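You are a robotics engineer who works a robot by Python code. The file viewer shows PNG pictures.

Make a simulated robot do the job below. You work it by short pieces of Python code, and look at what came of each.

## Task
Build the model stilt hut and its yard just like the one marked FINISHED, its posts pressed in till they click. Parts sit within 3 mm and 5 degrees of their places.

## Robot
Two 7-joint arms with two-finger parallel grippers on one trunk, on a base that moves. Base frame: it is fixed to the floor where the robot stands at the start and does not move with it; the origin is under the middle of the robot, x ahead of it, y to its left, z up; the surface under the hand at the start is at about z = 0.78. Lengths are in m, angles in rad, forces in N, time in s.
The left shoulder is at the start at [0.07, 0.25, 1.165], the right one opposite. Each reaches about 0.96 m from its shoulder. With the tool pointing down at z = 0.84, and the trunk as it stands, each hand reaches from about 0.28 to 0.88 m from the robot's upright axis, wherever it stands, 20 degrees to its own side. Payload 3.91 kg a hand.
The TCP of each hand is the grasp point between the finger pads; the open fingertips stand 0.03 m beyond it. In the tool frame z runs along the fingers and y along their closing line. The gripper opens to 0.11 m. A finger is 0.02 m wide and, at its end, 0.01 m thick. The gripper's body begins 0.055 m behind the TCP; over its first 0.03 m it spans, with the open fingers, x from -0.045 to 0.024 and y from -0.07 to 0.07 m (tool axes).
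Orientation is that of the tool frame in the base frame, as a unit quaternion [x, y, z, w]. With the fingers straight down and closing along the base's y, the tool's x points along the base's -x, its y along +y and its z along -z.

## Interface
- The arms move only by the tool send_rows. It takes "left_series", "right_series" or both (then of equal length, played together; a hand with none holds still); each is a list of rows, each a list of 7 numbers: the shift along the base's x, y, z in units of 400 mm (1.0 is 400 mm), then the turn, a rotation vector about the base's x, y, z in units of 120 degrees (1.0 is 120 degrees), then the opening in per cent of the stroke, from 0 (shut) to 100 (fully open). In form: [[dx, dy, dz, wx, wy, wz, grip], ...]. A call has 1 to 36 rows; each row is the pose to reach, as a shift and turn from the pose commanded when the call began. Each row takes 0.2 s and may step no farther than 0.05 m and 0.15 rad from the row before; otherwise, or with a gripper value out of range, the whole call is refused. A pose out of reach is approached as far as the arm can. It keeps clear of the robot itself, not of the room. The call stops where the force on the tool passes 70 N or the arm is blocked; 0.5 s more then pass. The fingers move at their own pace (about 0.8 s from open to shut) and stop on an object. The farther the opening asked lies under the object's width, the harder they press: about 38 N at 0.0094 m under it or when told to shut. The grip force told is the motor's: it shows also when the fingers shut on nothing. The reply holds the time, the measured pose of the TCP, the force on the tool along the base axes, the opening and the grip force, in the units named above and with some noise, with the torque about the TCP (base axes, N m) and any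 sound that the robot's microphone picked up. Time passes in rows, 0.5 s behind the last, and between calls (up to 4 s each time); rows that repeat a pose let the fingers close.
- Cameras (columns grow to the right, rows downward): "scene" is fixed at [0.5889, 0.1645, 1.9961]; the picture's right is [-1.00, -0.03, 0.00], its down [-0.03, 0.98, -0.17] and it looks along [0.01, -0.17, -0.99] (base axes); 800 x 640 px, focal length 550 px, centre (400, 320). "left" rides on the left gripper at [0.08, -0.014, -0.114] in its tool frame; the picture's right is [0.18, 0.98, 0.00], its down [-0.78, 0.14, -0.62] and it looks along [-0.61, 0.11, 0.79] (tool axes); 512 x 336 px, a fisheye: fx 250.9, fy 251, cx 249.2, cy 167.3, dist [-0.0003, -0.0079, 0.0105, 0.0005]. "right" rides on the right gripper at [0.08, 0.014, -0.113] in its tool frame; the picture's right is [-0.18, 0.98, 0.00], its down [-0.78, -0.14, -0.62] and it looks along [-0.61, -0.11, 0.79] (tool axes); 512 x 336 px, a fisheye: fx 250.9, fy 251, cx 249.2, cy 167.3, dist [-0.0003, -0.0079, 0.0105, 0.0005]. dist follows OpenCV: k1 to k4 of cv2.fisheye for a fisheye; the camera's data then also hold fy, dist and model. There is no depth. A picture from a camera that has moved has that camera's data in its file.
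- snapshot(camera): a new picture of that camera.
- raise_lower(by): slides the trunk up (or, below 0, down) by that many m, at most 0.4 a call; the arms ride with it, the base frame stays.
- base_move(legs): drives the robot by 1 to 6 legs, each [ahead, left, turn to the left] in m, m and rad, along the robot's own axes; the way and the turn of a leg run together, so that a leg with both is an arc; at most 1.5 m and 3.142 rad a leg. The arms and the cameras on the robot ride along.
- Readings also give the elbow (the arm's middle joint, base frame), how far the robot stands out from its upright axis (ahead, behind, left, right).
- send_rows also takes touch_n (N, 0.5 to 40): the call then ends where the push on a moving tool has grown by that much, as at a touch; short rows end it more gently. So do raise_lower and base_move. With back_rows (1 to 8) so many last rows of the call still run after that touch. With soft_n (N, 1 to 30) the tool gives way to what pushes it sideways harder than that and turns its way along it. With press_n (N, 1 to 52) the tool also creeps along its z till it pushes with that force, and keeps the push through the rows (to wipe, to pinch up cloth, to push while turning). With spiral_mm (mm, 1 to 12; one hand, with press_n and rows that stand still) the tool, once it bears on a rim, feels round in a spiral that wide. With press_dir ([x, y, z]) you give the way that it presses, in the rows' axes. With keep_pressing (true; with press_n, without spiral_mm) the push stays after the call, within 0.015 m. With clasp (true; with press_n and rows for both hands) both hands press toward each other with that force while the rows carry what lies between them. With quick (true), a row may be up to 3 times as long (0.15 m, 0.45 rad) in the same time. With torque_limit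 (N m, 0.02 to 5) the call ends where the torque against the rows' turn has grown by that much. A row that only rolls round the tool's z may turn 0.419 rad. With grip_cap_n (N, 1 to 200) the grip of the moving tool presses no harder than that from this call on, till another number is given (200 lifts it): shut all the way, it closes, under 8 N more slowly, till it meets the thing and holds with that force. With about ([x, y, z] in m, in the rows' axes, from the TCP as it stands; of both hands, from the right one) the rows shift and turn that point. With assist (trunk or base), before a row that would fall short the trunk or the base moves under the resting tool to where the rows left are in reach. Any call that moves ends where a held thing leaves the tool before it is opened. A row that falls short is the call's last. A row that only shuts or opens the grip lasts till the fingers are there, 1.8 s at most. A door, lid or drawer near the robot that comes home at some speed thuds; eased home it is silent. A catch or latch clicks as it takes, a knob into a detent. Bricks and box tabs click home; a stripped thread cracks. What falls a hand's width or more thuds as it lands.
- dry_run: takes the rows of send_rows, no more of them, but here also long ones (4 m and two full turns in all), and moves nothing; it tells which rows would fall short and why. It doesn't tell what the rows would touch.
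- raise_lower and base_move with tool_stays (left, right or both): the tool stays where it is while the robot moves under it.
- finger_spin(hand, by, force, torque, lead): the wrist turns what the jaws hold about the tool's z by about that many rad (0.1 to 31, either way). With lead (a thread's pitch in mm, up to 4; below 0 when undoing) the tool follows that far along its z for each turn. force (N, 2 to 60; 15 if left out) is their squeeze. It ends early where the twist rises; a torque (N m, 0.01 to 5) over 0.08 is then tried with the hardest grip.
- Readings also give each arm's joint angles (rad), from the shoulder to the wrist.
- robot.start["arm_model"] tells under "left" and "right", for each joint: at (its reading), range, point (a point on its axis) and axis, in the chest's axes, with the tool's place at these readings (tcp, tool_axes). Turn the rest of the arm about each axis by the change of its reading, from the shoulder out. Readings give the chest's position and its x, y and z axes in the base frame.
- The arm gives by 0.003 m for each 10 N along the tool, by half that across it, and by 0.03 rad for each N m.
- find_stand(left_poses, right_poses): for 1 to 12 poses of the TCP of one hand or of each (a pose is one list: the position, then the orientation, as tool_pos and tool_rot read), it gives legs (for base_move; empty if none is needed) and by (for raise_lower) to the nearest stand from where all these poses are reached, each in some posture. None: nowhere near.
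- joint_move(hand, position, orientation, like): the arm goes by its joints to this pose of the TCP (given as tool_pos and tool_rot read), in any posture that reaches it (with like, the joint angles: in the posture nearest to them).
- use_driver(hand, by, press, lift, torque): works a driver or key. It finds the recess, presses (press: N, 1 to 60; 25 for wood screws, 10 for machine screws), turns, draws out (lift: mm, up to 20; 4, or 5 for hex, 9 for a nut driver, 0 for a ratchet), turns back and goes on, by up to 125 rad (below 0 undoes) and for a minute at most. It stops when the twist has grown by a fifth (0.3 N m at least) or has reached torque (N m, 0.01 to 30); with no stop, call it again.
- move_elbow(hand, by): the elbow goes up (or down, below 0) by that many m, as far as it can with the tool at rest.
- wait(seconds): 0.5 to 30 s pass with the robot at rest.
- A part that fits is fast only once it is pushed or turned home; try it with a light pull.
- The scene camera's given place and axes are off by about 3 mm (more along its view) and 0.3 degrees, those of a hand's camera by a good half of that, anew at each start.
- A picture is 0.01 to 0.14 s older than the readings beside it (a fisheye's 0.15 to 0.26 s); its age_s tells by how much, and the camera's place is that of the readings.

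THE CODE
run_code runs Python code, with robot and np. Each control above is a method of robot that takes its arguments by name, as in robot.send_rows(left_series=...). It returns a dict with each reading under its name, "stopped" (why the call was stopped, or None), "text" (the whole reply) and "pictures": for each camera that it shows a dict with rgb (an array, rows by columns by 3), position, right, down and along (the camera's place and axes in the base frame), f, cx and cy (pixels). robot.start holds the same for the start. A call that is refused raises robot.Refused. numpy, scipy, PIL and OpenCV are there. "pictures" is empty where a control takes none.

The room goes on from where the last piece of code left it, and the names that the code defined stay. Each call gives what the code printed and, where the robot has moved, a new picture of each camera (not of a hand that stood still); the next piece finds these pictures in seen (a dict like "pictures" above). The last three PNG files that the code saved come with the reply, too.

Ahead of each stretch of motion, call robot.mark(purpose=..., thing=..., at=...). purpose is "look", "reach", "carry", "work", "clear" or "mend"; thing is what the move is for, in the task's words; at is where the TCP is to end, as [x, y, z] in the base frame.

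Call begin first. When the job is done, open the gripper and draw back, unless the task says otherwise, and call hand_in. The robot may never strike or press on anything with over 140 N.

Request:
begin()

```text
The code runs in /workdir/runs/start0.
t: 0.0
left_tool_pos: [0.5981, 0.2365, 1.0423]
left_tool_rot: [0.0, 1.0, 0.001, -0.001]
left_contact_force: [0.5, -0.7, 0.0]
left_torque: [0.01, 0.0, 0.0]
left_width: 0.1101
left_grip_force: 0.1
left_joint angles: [1.265, 0.693, -0.953, 1.737, 1.388, -2.012, 0.927]
left_elbow: [0.3782, 0.4918, 1.0772]
right_tool_pos: [0.4564, -0.2045, 1.0669]
right_tool_rot: [-0.001, 1.0, -0.001, -0.001]
right_contact_force: [-0.4, -0.3, -0.7]
right_torque: [0.01, -0.01, 0.0]
right_width: 0.1098
right_grip_force: 0.1
right_joint angles: [1.306, 0.796, -0.97, 2.168, -1.497, 2.011, -1.81]
right_elbow: [0.3542, -0.5228, 1.0996]
trunk travel left (down, up): [-0.6, 0.34]
robot x, y, heading: [0.0045, -0.0025, 0.005]
stands out: [0.655, 0.29, 0.58, 0.607]
chest position: [0.0052, 0.0008, 1.1657]
chest axes: [[1.0, 0.0, -0.0039], [0.0, 1.0, 0.0], [0.0039, 0.0, 1.0]]
at 0 s; pictures: scene, right, left
```

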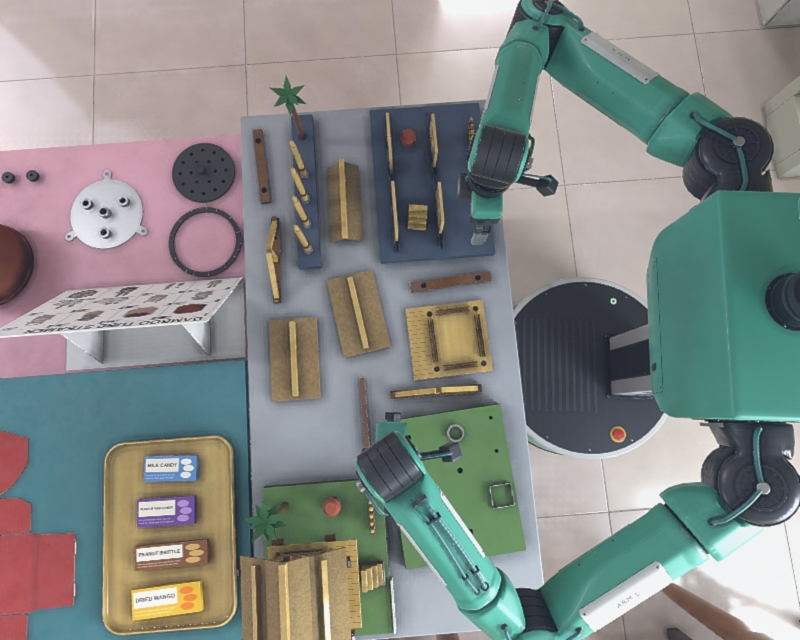

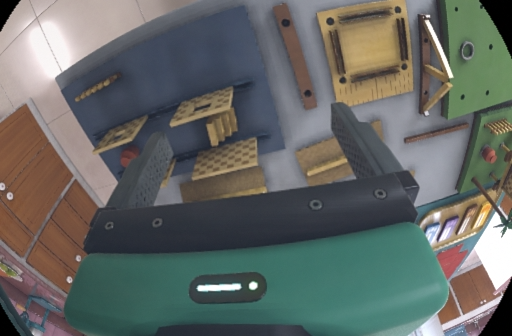

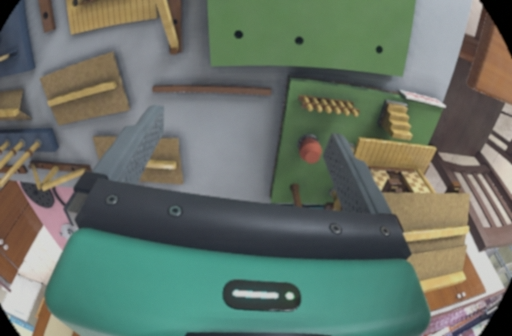

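```python
from PIL import Image
import os, json
print(os.getcwd())
print(robot.start.keys())
print(robot.start['text'])
P=robot.start['pictures']
for k,v in P.items():
    print(k,{a:(b if a!='rgb' else b.shape) for a,b in v.items()})
def crop(img,box,s,name):
    im=Image.fromarray(img).crop(box)
    im=im.resize((int(im.width*s),int(im.height*s)),Image.LANCZOS)
    im.save(name)
sc=P['scene']['rgb']
crop(sc,(230,60,530,310),4,'a.png')
crop(sc,(230,250,550,450),4,'b.png')
crop(sc,(220,390,560,640),4,'c.png')
print(robot.start['arm_model'])
```

```text
/workdir/runs/start0
dict_keys(['stopped', 'text', 't', 'left_tool_pos', 'left_tool_rot', 'left_contact_force', 'left_torque', 'left_width', 'left_grip_force', 'left_joint angles', 'left_elbow', 'right_tool_pos', 'right_tool_rot', 'right_contact_force', 'right_torque', 'right_width', 'right_grip_force', 'right_joint angles', 'right_elbow', 'trunk travel left (down, up)', 'robot x, y, heading', 'stands out', 'chest position', 'chest axes', 'pictures', 'arm_model'])
t: 0.0
left_tool_pos: [0.5981, 0.2365, 1.0423]
left_tool_rot: [0.0, 1.0, 0.001, -0.001]
left_contact_force: [0.5, -0.7, 0.0]
left_torque: [0.01, 0.0, 0.0]
left_width: 0.1101
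left_grip_force: 0.1
left_joint angles: [1.265, 0.693, -0.953, 1.737, 1.388, -2.012, 0.927]
left_elbow: [0.3782, 0.4918, 1.0772]
right_tool_pos: [0.4564, -0.2045, 1.0669]
right_tool_rot: [-0.001, 1.0, -0.001, -0.001]
right_contact_force: [-0.4, -0.3, -0.7]
right_torque: [0.01, -0.01, 0.0]
right_width: 0.1098
right_grip_force: 0.1
right_joint angles: [1.306, 0.796, -0.97, 2.168, -1.497, 2.011, -1.81]
right_elbow: [0.3542, -0.5228, 1.0996]
trunk travel left (down, up): [-0.6, 0.34]
robot x, y, heading: [0.0045, -0.0025, 0.005]
stands out: [0.655, 0.29, 0.58, 0.607]
chest position: [0.0052, 0.0008, 1.1657]
chest axes: [[1.0, 0.0, -0.0039], [0.0, 1.0, 0.0], [0.0039, 0.0, 1.0]]
scene {'position': array([0.5889, 0.1645, 1.9961]), 'right': array([-0.9995, -0.0311,  0.    ]), 'down': array([-0.0307,  0.985 , -0.1698]), 'along': array([ 0.0053, -0.1697, -0.9855]), 'f': 550.3, 'cx': 400.0, 'cy': 320.0, 'age_s': 0.083, 'rgb': (640, 800, 3)}
right {'position': array([ 0.3776, -0.1907,  1.1801]), 'right': array([1.777e-01, 9.841e-01, 3.000e-04]), 'down': array([ 0.7761, -0.1404,  0.6147]), 'along': array([ 0.605 , -0.109 , -0.7887]), 'f': 250.9, 'cx': 249.2, 'cy': 167.3, 'fy': 251.0, 'dist': array([-0.0003, -0.0079,  0.0105,  0.0005]), 'model': 'fisheye', 'age_s': 0.194, 'rgb': (336, 512, 3)}
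left {'position': array([0.5201, 0.2219, 1.1574]), 'right': array([-0.1803,  0.9837, -0.0011]), 'down': array([0.7744, 0.1426, 0.6163]), 'along': array([ 0.6064,  0.1103, -0.7875]), 'f': 250.9, 'cx': 249.2, 'cy': 167.3, 'fy': 251.0, 'dist': array([-0.0003, -0.0079,  0.0105,  0.0005]), 'model': 'fisheye', 'age_s': 0.175, 'rgb': (336, 512, 3)}
{'left': {'at': [1.26571, 0.69359, -0.95278, 1.73608, 1.38684, -2.01236, 0.92747], 'range': [[-1.15192, 2.96706], [-0.40143, 2.56563], [-2.56563, 2.56563], [0.03491, 2.51327], [-2.86234, 2.86234], [-2.00713, 2.00713], [-3.00197, 3.00197]], 'point': [[0.0654, 0.1744, 0.0006], [0.0654, 0.25, 0.0006], [0.1535, 0.3267, -0.0268], [0.3725, 0.4932, -0.0827], [0.4531, 0.4181, -0.0349], [0.5888, 0.2361, 0.0736], [0.5892, 0.2361, 0.0186]], 'axis': [[0.0, -1.0, 0.0], [0.2967, 0.0, 0.955], [-0.7344, -0.6393, 0.2282], [0.112, -0.4456, -0.8882], [-0.5395, 0.7234, -0.4309], [-0.8, -0.6, -0.0057], [-0.007, -0.0002, 1.0]], 'slides': [False, False, False, False, False, False, False], 'tcp': [0.5901, 0.2361, -0.1164], 'tool_axes': [[-1.0, -0.0002, -0.007], [-0.0002, 1.0, 0.0002], [0.007, 0.0002, -1.0]]}, 'right': {'at': [1.30586, 0.79657, -0.97005, 2.16857, -1.49784, 2.01062, -1.81008], 'range': [[-1.15192, 2.96706], [-0.40143, 2.56563], [-2.56563, 2.56563], [0.03491, 2.51327], [-2.86234, 2.86234], [-2.00713, 2.00713], [-3.00197, 3.00197]], 'point': [[0.0654, -0.1744, 0.0006], [0.0654, -0.25, 0.0006], [0.1465, -0.3358, -0.0211], [0.3499, -0.5244, -0.0637], [0.3942, -0.4257, -0.0117], [0.4474, -0.2045, 0.0958], [0.4477, -0.2045, 0.0408]], 'axis': [[0.0, -1.0, 0.0], [-0.2581, 0.0, -0.9661], [0.6755, -0.715, -0.1804], [-0.1776, -0.3952, 0.9013], [0.2115, 0.8791, 0.4272], [-0.9715, 0.237, -0.0067], [0.0069, -0.0002, -1.0]], 'slides': [False, False, False,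 False, False, False, False], 'tcp': [0.4487, -0.2045, -0.0942], 'tool_axes': [[-1.0, -0.0001, -0.0069], [0.0, 1.0, -0.0002], [0.0069, -0.0002, -1.0]]}}
at 0 s; pictures: a.png, b.png, c.png
```

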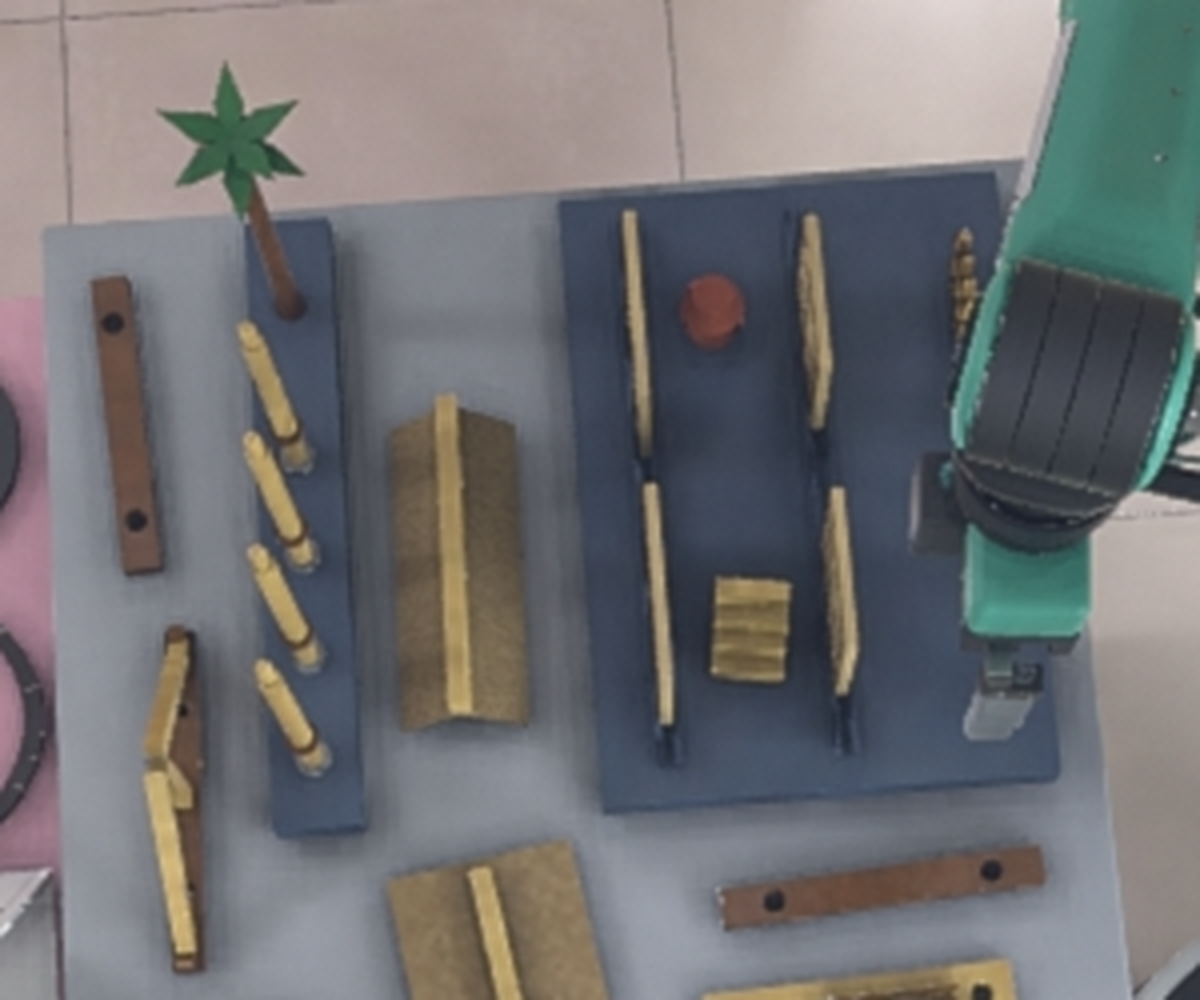

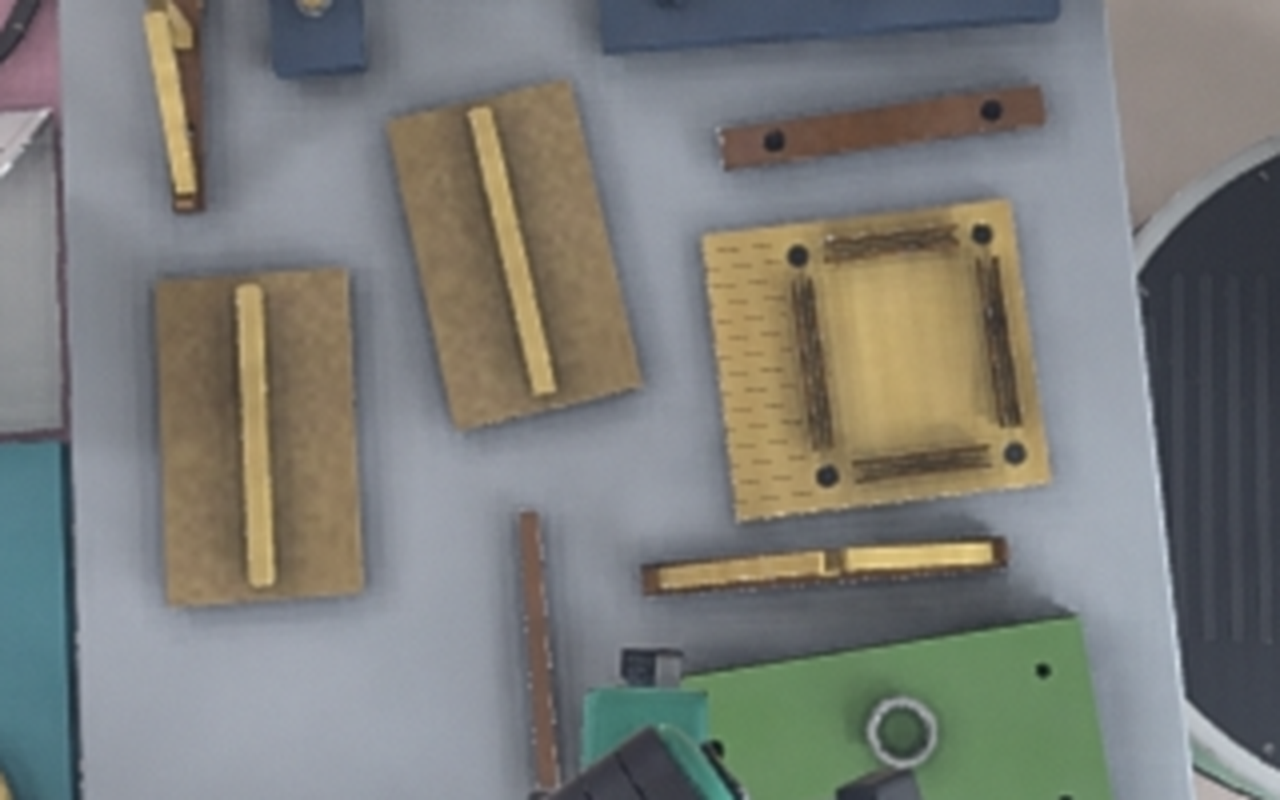

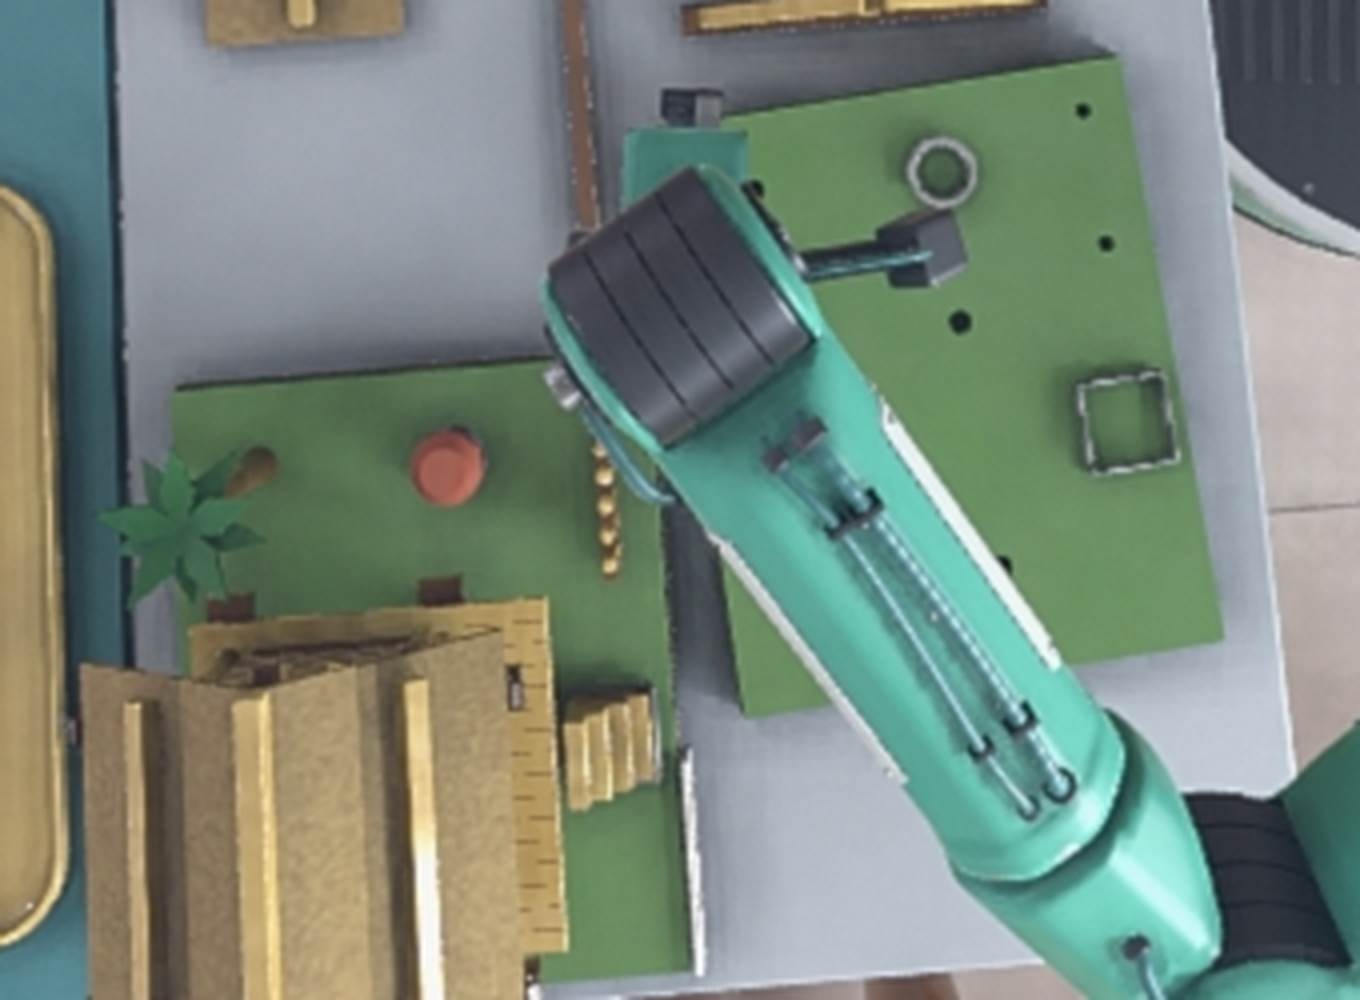

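```python
crop(P['left']['rgb'],(0,0,512,240),3,'a.png')
crop(P['right']['rgb'],(0,0,512,240),3,'b.png')
crop(P['left']['rgb'],(260,60,490,300),5,'c.png')
```

```text
at 0 s; pictures: a.png, b.png, c.png
```

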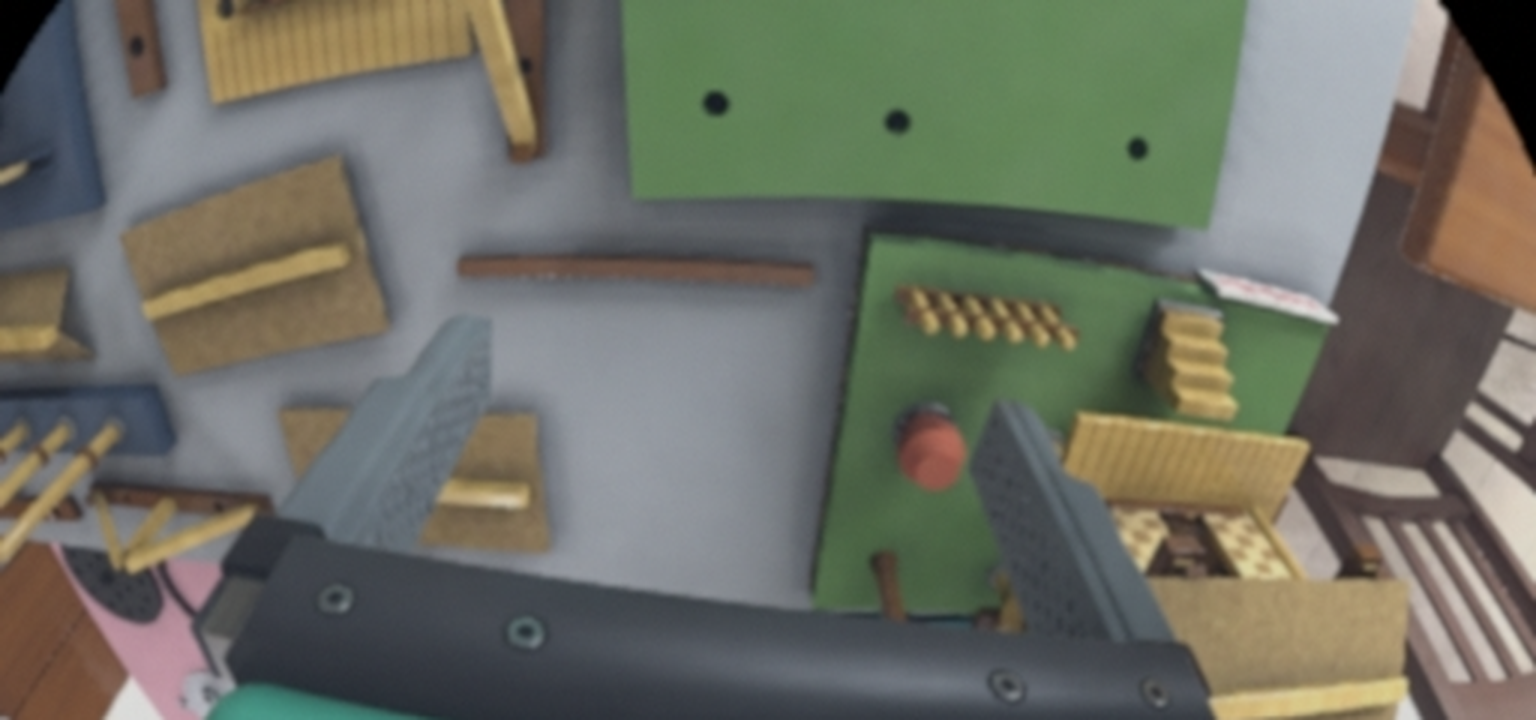

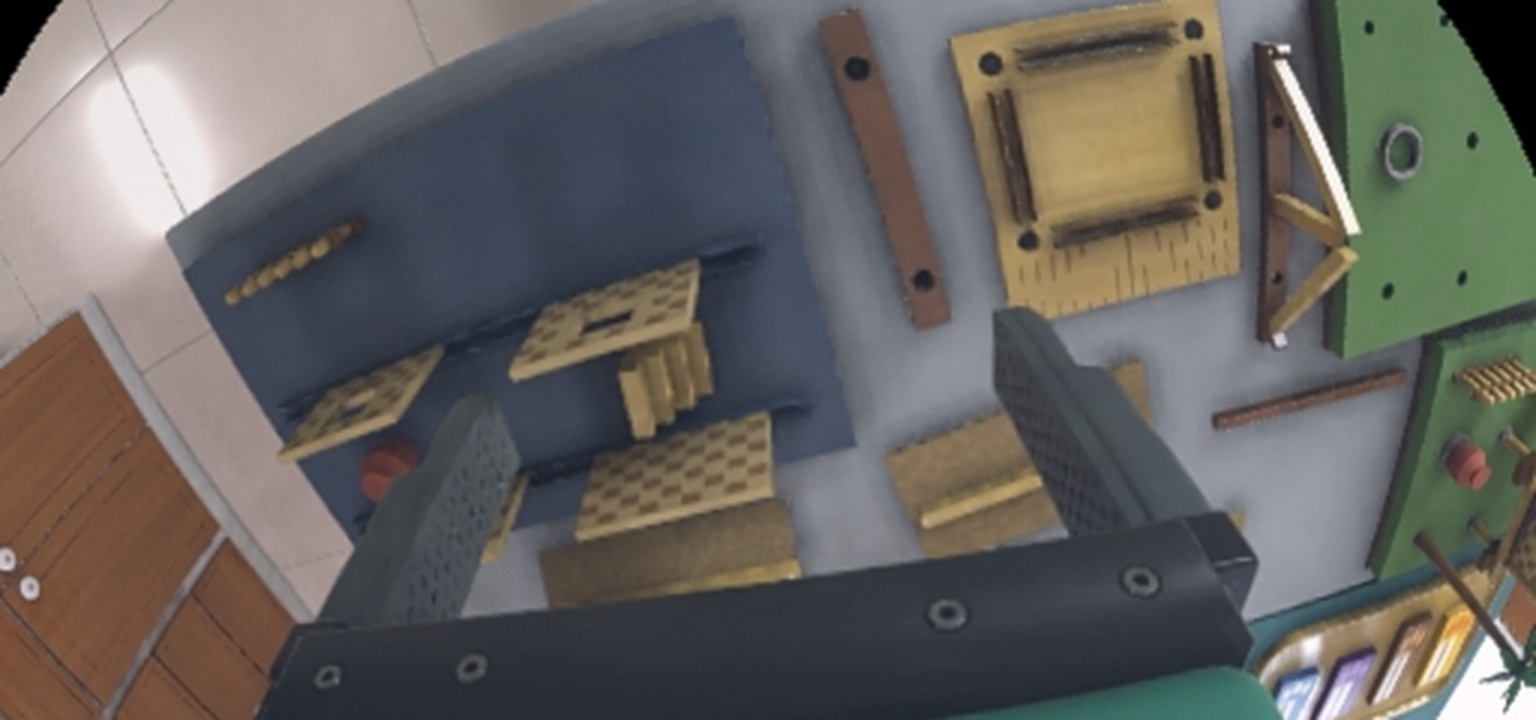

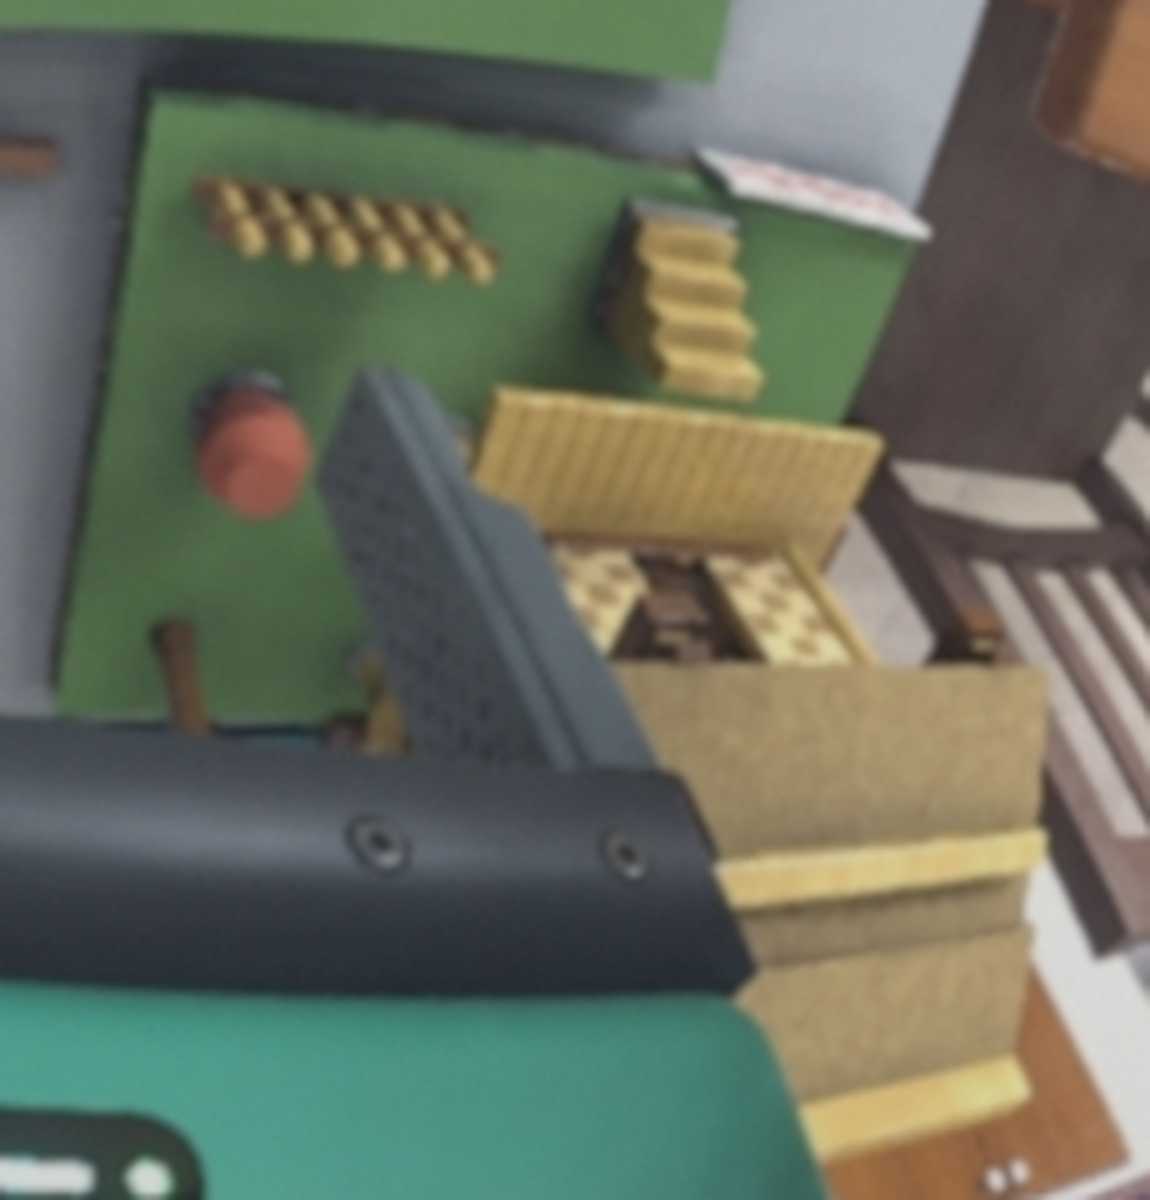

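```python
import cv2
from scipy.spatial.transform import Rotation as Rot
from scipy.optimize import least_squares
np.set_printoptions(precision=4,suppress=True,linewidth=160)
def camR(c): return np.array([c['right'],c['down'],c['along']])
def proj(c,X):
    X=np.atleast_2d(np.array(X,float)); q=(X-c['position'])@camR(c).T
    if 'dist' in c:
        r=np.hypot(q[:,0],q[:,1]); th=np.arctan2(r,q[:,2]); k=c['dist']
        td=th*(1+k[0]*th**2+k[1]*th**4+k[2]*th**6+k[3]*th**8)
        s=td/np.maximum(r,1e-12)
        return np.c_[c['cx']+c['f']*s*q[:,0],c['cy']+c['fy']*s*q[:,1]]
    return np.c_[c['cx']+c['f']*q[:,0]/q[:,2],c['cy']+c['f']*q[:,1]/q[:,2]]
def ray(c,uv):
    uv=np.atleast_2d(np.array(uv,float))
    if 'dist' in c:
        a=(uv[:,0]-c['cx'])/c['f']; b=(uv[:,1]-c['cy'])/c['fy']; td=np.hypot(a,b); th=td.copy(); k=c['dist']
        for _ in range(10):
            f=th*(1+k[0]*th**2+k[1]*th**4+k[2]*th**6+k[3]*th**8)-td
            df=1+3*k[0]*th**2+5*k[1]*th**4+7*k[2]*th**6+9*k[3]*th**8
            th=th-f/df
        s=np.sin(th)/np.maximum(td,1e-12); q=np.c_[a*s,b*s,np.cos(th)]
    else:
        q=np.c_[(uv[:,0]-c['cx'])/c['f'],(uv[:,1]-c['cy'])/c['f'],np.ones(len(uv))]
        q/=np.linalg.norm(q,axis=1)[:,None]
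    return q@camR(c)
def onz(c,uv,z):
    d=ray(c,uv); t=(z-c['position'][2])/d[:,2]
    return c['position']+d*t[:,None]
def tri(obs):
    A=np.zeros((3,3));b=np.zeros(3)
    for c,uv in obs:
        d=ray(c,uv)[0]; M=np.eye(3)-np.outer(d,d); A+=M;b+=M@c['position']
    X=np.linalg.solve(A,b)
    return X,[ (proj(c,X)[0]-np.array(uv)).round(2) for c,uv in obs]
def avgsnap(cam,n=8):
    ims=[];cs=[]
    for i in range(n):
        r=robot.snapshot(camera=cam); c=r['pictures'][cam]; ims.append(c['rgb'].astype(np.float32)); cs.append(c)
    c=dict(cs[-1]); c['rgbf']=np.mean(ims,0); c['rgb']=np.clip(c['rgbf']+.5,0,255).astype(np.uint8)
    for k in('position','right','down','along'): c[k]=np.mean([x[k] for x in cs],0)
    c['spread']=np.std([x['position'] for x in cs],0)
    return c,r
V={}
for cam in('scene','left','right'):
    V[cam+'0'],r=avgsnap(cam,10); print(cam,V[cam+'0']['position'],V[cam+'0']['spread'])
print(r['text'])
crop(V['scene0']['rgb'],(230,60,530,310),4,'a.png')
crop(V['scene0']['rgb'],(220,460,420,640),6,'b.png')
crop(V['right0']['rgb'],(380,0,512,240),5,'c.png')
```

```text
scene [0.5889 0.1645 1.9961] [0. 0. 0.]
left [0.5201 0.2219 1.1574] [0. 0. 0.]
right [ 0.3776 -0.1907  1.1801] [0. 0. 0.]
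taken
at 0 s; pictures: a.png, b.png, c.png
```

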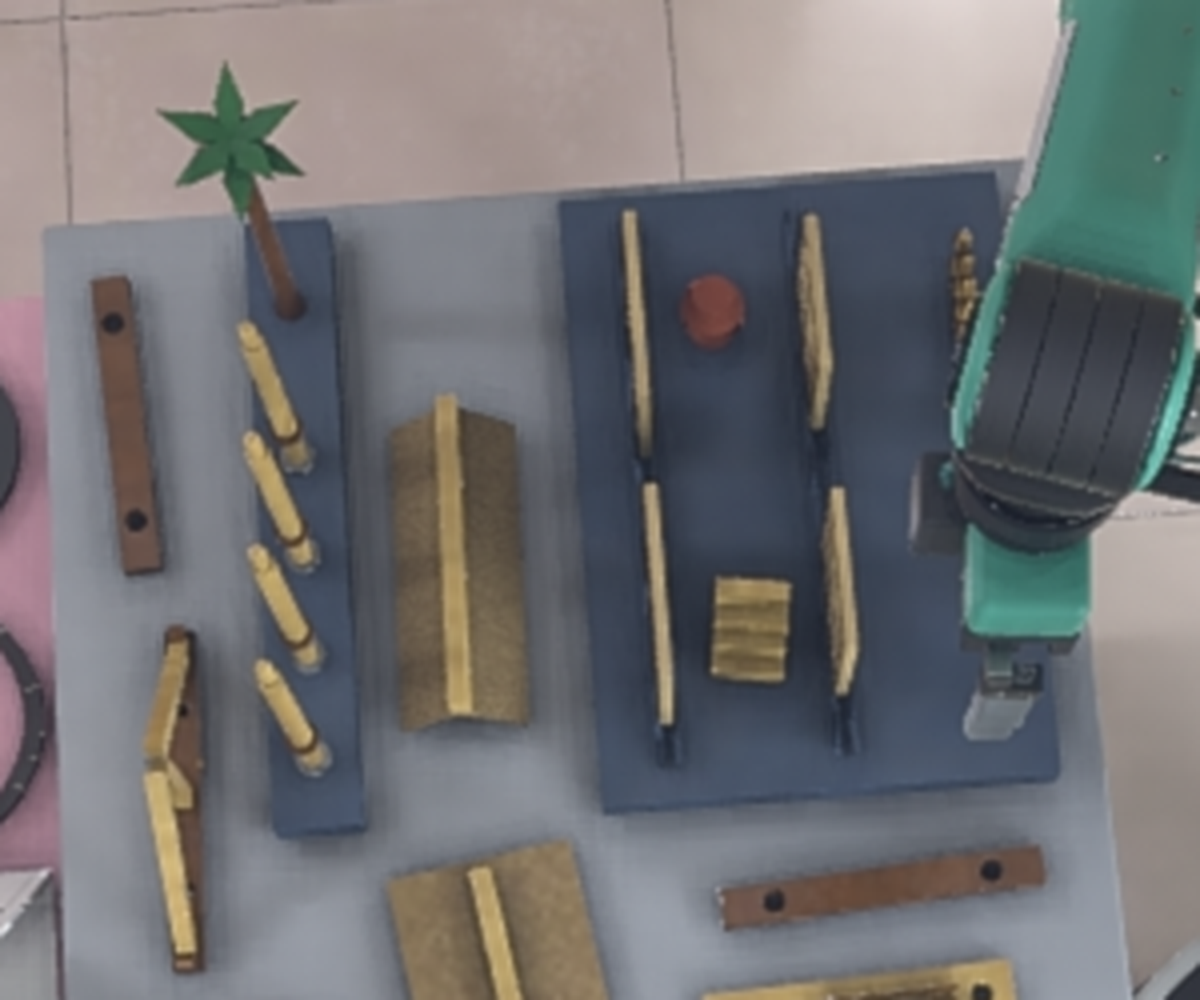

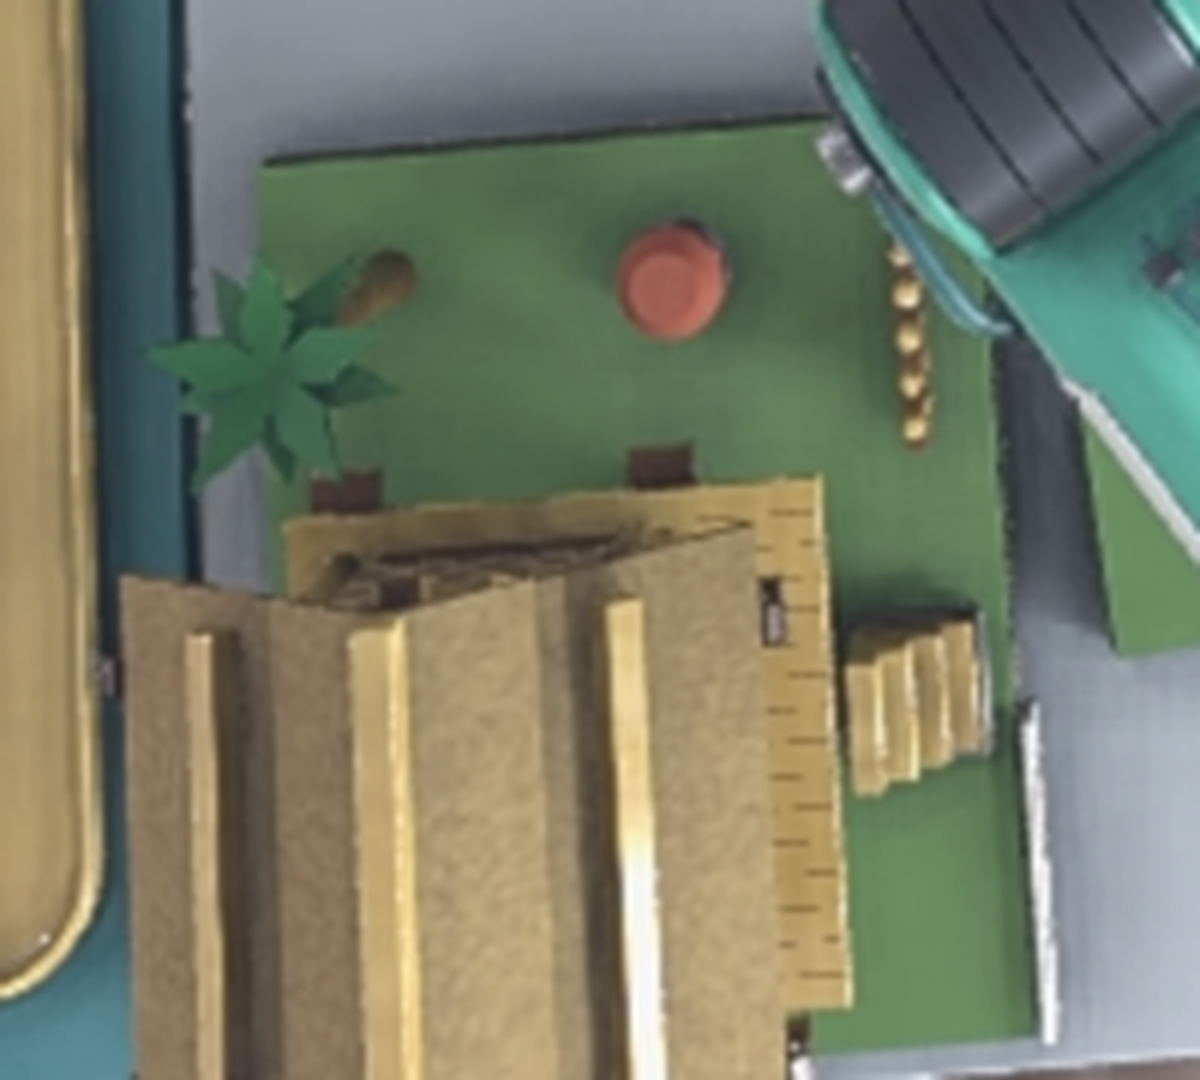

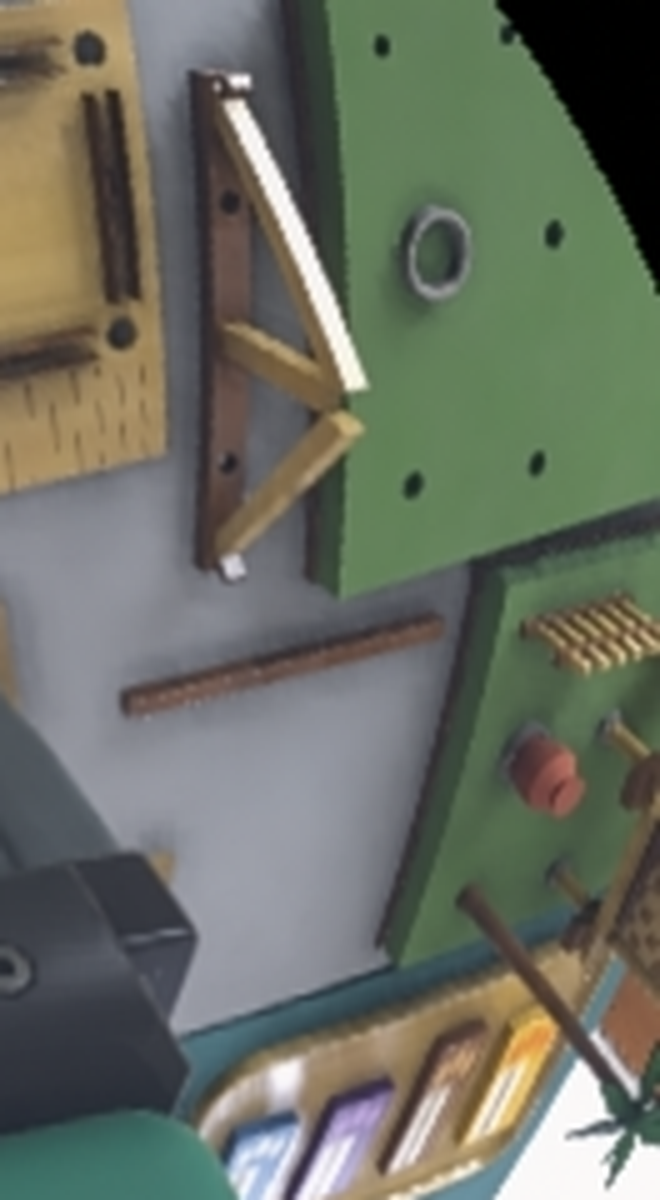

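```python
def gray(c): 
    im=c.get('rgbf',c['rgb']).astype(np.float32); return im.mean(2)
def blob(c,uv,r=4,ch=None,sign=1):
    g=gray(c) if ch is None else c.get('rgbf',c['rgb']).astype(np.float32)[:,:,ch]
    g=g*sign
    u,v=uv
    for it in range(4):
        yy,xx=np.mgrid[0:g.shape[0],0:g.shape[1]]; d=np.hypot(xx+.5-u,yy+.5-v)
        ring=(d>r)&(d<r+1.5); bg=np.median(g[ring]); m=d<=r
        lo=np.percentile(g[m],3)
        w=np.clip((bg-g)/(bg-lo),0,1)*m; w[w<0.15]=0
        u=(w*(xx+.5)).sum()/w.sum(); v=(w*(yy+.5)).sum()/w.sum()
    return np.array([u,v]),np.sqrt(w.sum()/np.pi)*2
S0,L0,R0=V['scene0'],V['left0'],V['right0']
def show(c,box,s,name,pts=None,lines=None,grid=0,gamma=1):
    from PIL import ImageDraw
    img=c['rgb']
    if gamma!=1: img=(255*(img/255.)**gamma).astype(np.uint8)
    im=Image.fromarray(img).crop(box); im=im.resize((int(im.width*s),int(im.height*s)),Image.BICUBIC)
    d=ImageDraw.Draw(im)
    T=lambda p:((p[0]-box[0])*s,(p[1]-box[1])*s)
    if grid:
        for x in range(int(np.ceil(box[0]/grid))*grid,box[2],grid):
            d.line([T((x,box[1])),((x-box[0])*s,8)],fill=(255,255,0)); d.text(((x-box[0])*s+2,8),str(x),fill=(255,255,0))
        for y in range(int(np.ceil(box[1]/grid))*grid,box[3],grid):
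            d.line([T((box[0],y)),(8,(y-box[1])*s)],fill=(255,255,0)); d.text((10,(y-box[1])*s-4),str(y),fill=(255,255,0))
    if pts is not None:
        for p in proj(c,pts):
            x,y=T(p); d.line([x-5,y,x+5,y],fill=(255,0,255)); d.line([x,y-5,x,y+5],fill=(255,0,255))
    if lines is not None:
        for ln in lines:
            ln=np.array(ln,float); Q=np.vstack([np.linspace(ln[i],ln[i+1],8) for i in range(len(ln)-1)])
            d.line([T(p) for p in proj(c,Q)],fill=(0,255,255))
    im.save(name)
F={'fence1':[(S0,(490.75,417.5),3),(R0,(456.2,9.2),3)],
'postFR':[(S0,(460,470.5),4),(R0,(490.8,46.6),4)],
'palm':[(L0,(238.7,34.3),6),(R0,(462.6,97),4)],
'postBR':[(L0,(299,40.3),6),(R0,(487.4,92.6),4)],
'beam1a':[(S0,(230+774/4,250+140/4),3.5),(R0,(924/3,279/3),5),(L0,(137/3,45/3),4)],
'beam1b':[(S0,(230+992/4,250+110/4),3.5),(R0,(857/3,68/3),5.5)],
'fl1':[(S0,(230+798/4,250+256/4),4),(R0,(1028/3,240/3),5)],
'fl2':[(S0,(230+982/4,250+233/4),4),(R0,(990/3,63/3),5.5)],
'fl3':[(S0,(230+1015/4,250+453/4),4),(R0,(1194/3,29/3),4.5)],
'fl4':[(S0,(230+827/4,250+475/4),4),(R0,(1213/3,200/3),4.5)],
}
for k,o in F.items():
    ob=[(c,blob(c,uv,r)[0]) for c,uv,r in o]
    X,res=tri(ob); print(k,X,res,[round(blob(c,uv,r)[1]*np.linalg.norm(X-c['position'])/c['f']*1000,1) for c,uv,r in o])
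print(onz(L0,blob(L0,(379,49.3),5)[0],0.805))
```

```text
fence1 [0.3933 0.165  0.8064] [array([0.98, 0.28]), array([-0.35,  1.08])] [np.float64(7.6), np.float64(7.4)]
postFR [0.4568 0.2765 0.8059] [array([1.21, 0.44]), array([-0.52,  1.12])] [np.float64(11.8), np.float64(10.2)]
palm [0.5679 0.2168 0.8032] [array([ 0.75, -1.31]), array([-0.3 ,  0.95])] [np.float64(11.6), np.float64(10.0)]
postBR [0.5594 0.3001 0.8031] [array([ 0.77, -1.11]), array([-0.32,  0.78])] [np.float64(11.4), np.float64(9.6)]
beam1a [ 0.5444 -0.1221  0.7878] [array([-0.02,  0.93]), array([-1.  ,  1.73]), array([ 0.05, -1.44])] [np.float64(11.5), np.float64(11.7), np.float64(11.1)]
beam1b [ 0.421  -0.144   0.7899] [array([0.81, 0.56]), array([-0.6 ,  1.28])] [np.float64(11.8), np.float64(12.8)]
fl1 [ 0.5275 -0.0577  0.7842] [array([0.89, 0.8 ]), array([-0.86,  1.25])] [np.float64(11.8), np.float64(12.4)]
fl2 [ 0.4256 -0.0731  0.7857] [array([0.86, 0.48]), array([-0.5 ,  1.23])] [np.float64(12.6), np.float64(13.2)]
fl3 [0.4062 0.0481 0.7872] [array([0.95, 0.34]), array([-0.37,  1.17])] [np.float64(12.3), np.float64(12.3)]
fl4 [0.5083 0.064  0.7859] [array([1.05, 0.63]), array([-0.67,  1.23])] [np.float64(12.3), np.float64(12.1)]
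[[0.5377 0.4215 0.805 ]]
at 0 s; pictures: none, as the robot has not moved
```

```python
show(S0,(245,70,335,275),6,'a.png',grid=10)
show(L0,(0,110,110,210),10,'b.png',grid=10)
show(R0,(305,0,425,115),9,'c.png',grid=10)
```

```text
at 0 s; pictures: a.png, b.png, c.png
```

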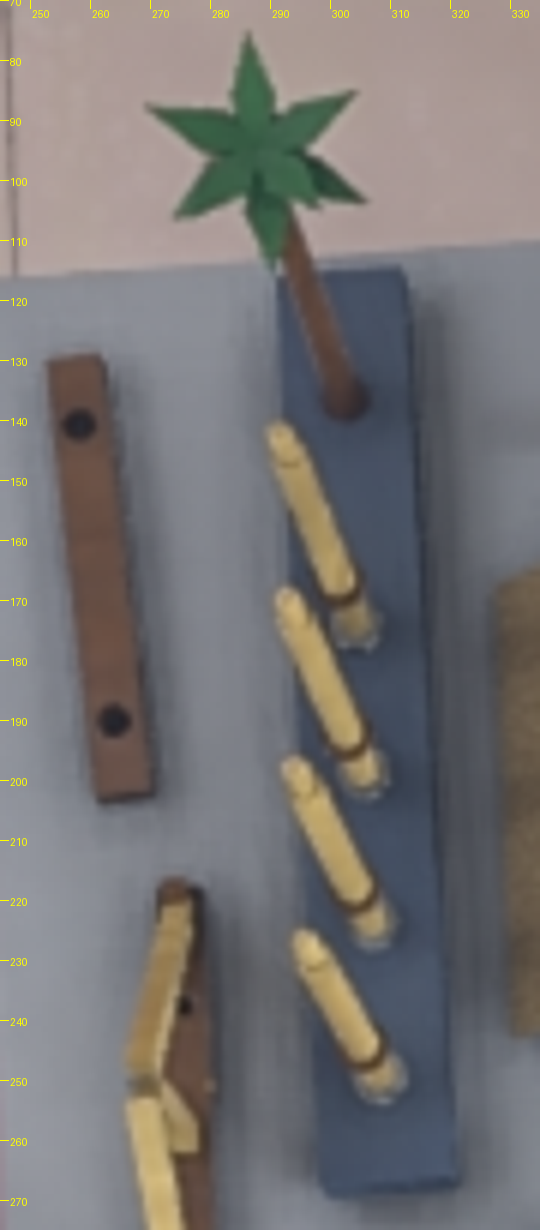

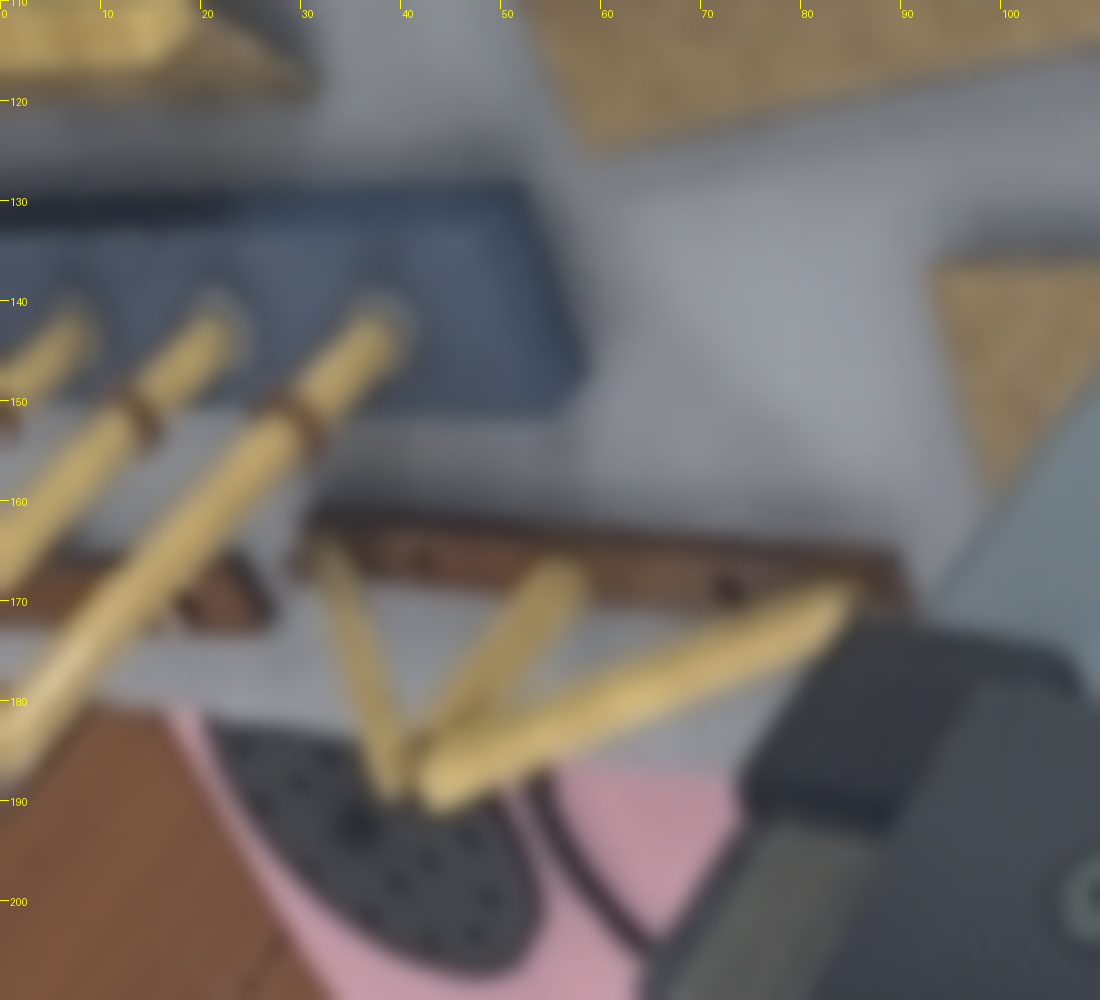

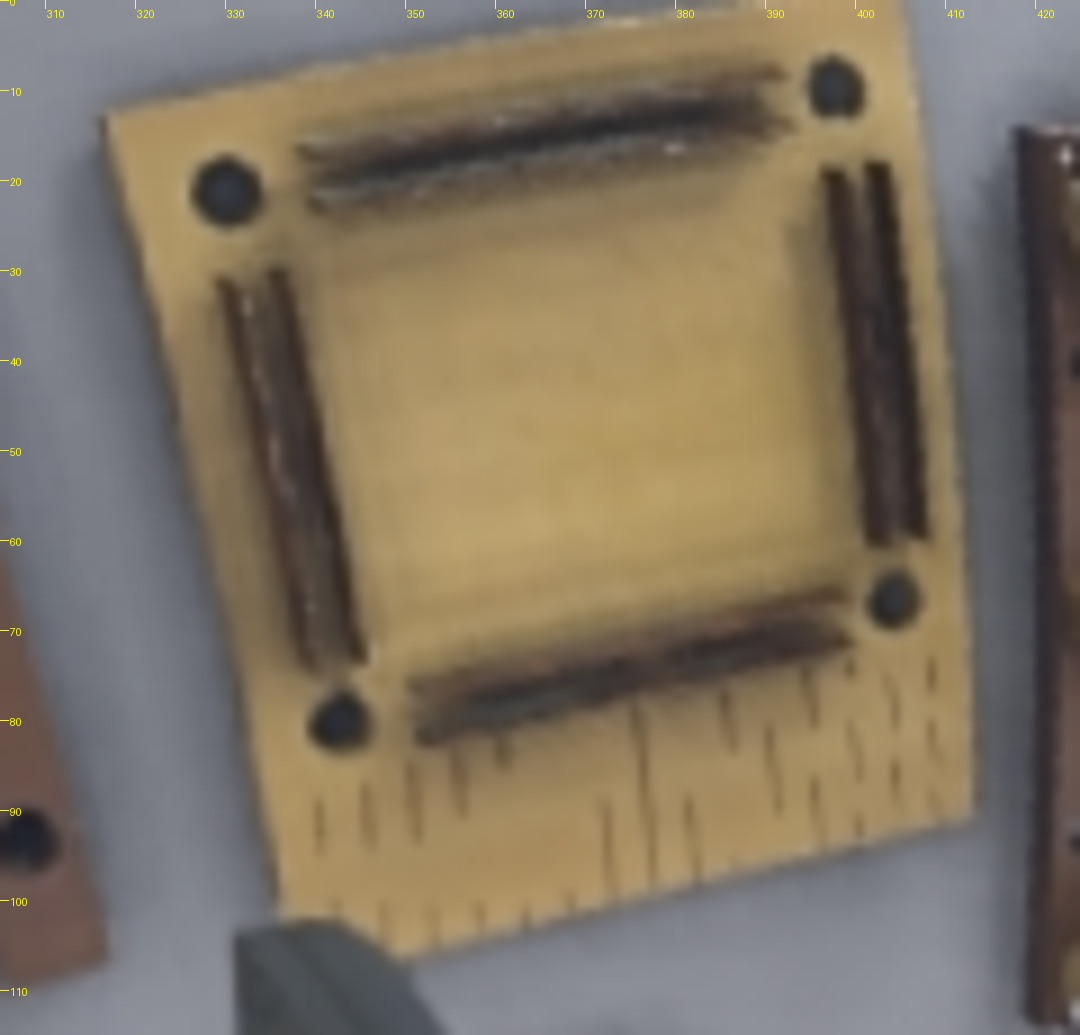

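```python
show(S0,(365,95,500,270),7,'a.png',grid=10)
show(R0,(60,50,290,210),6,'b.png',grid=10)
show(R0,(455,105,512,240),9,'c.png',grid=10,gamma=0.7)
```

```text
at 0 s; pictures: a.png, b.png, c.png
```

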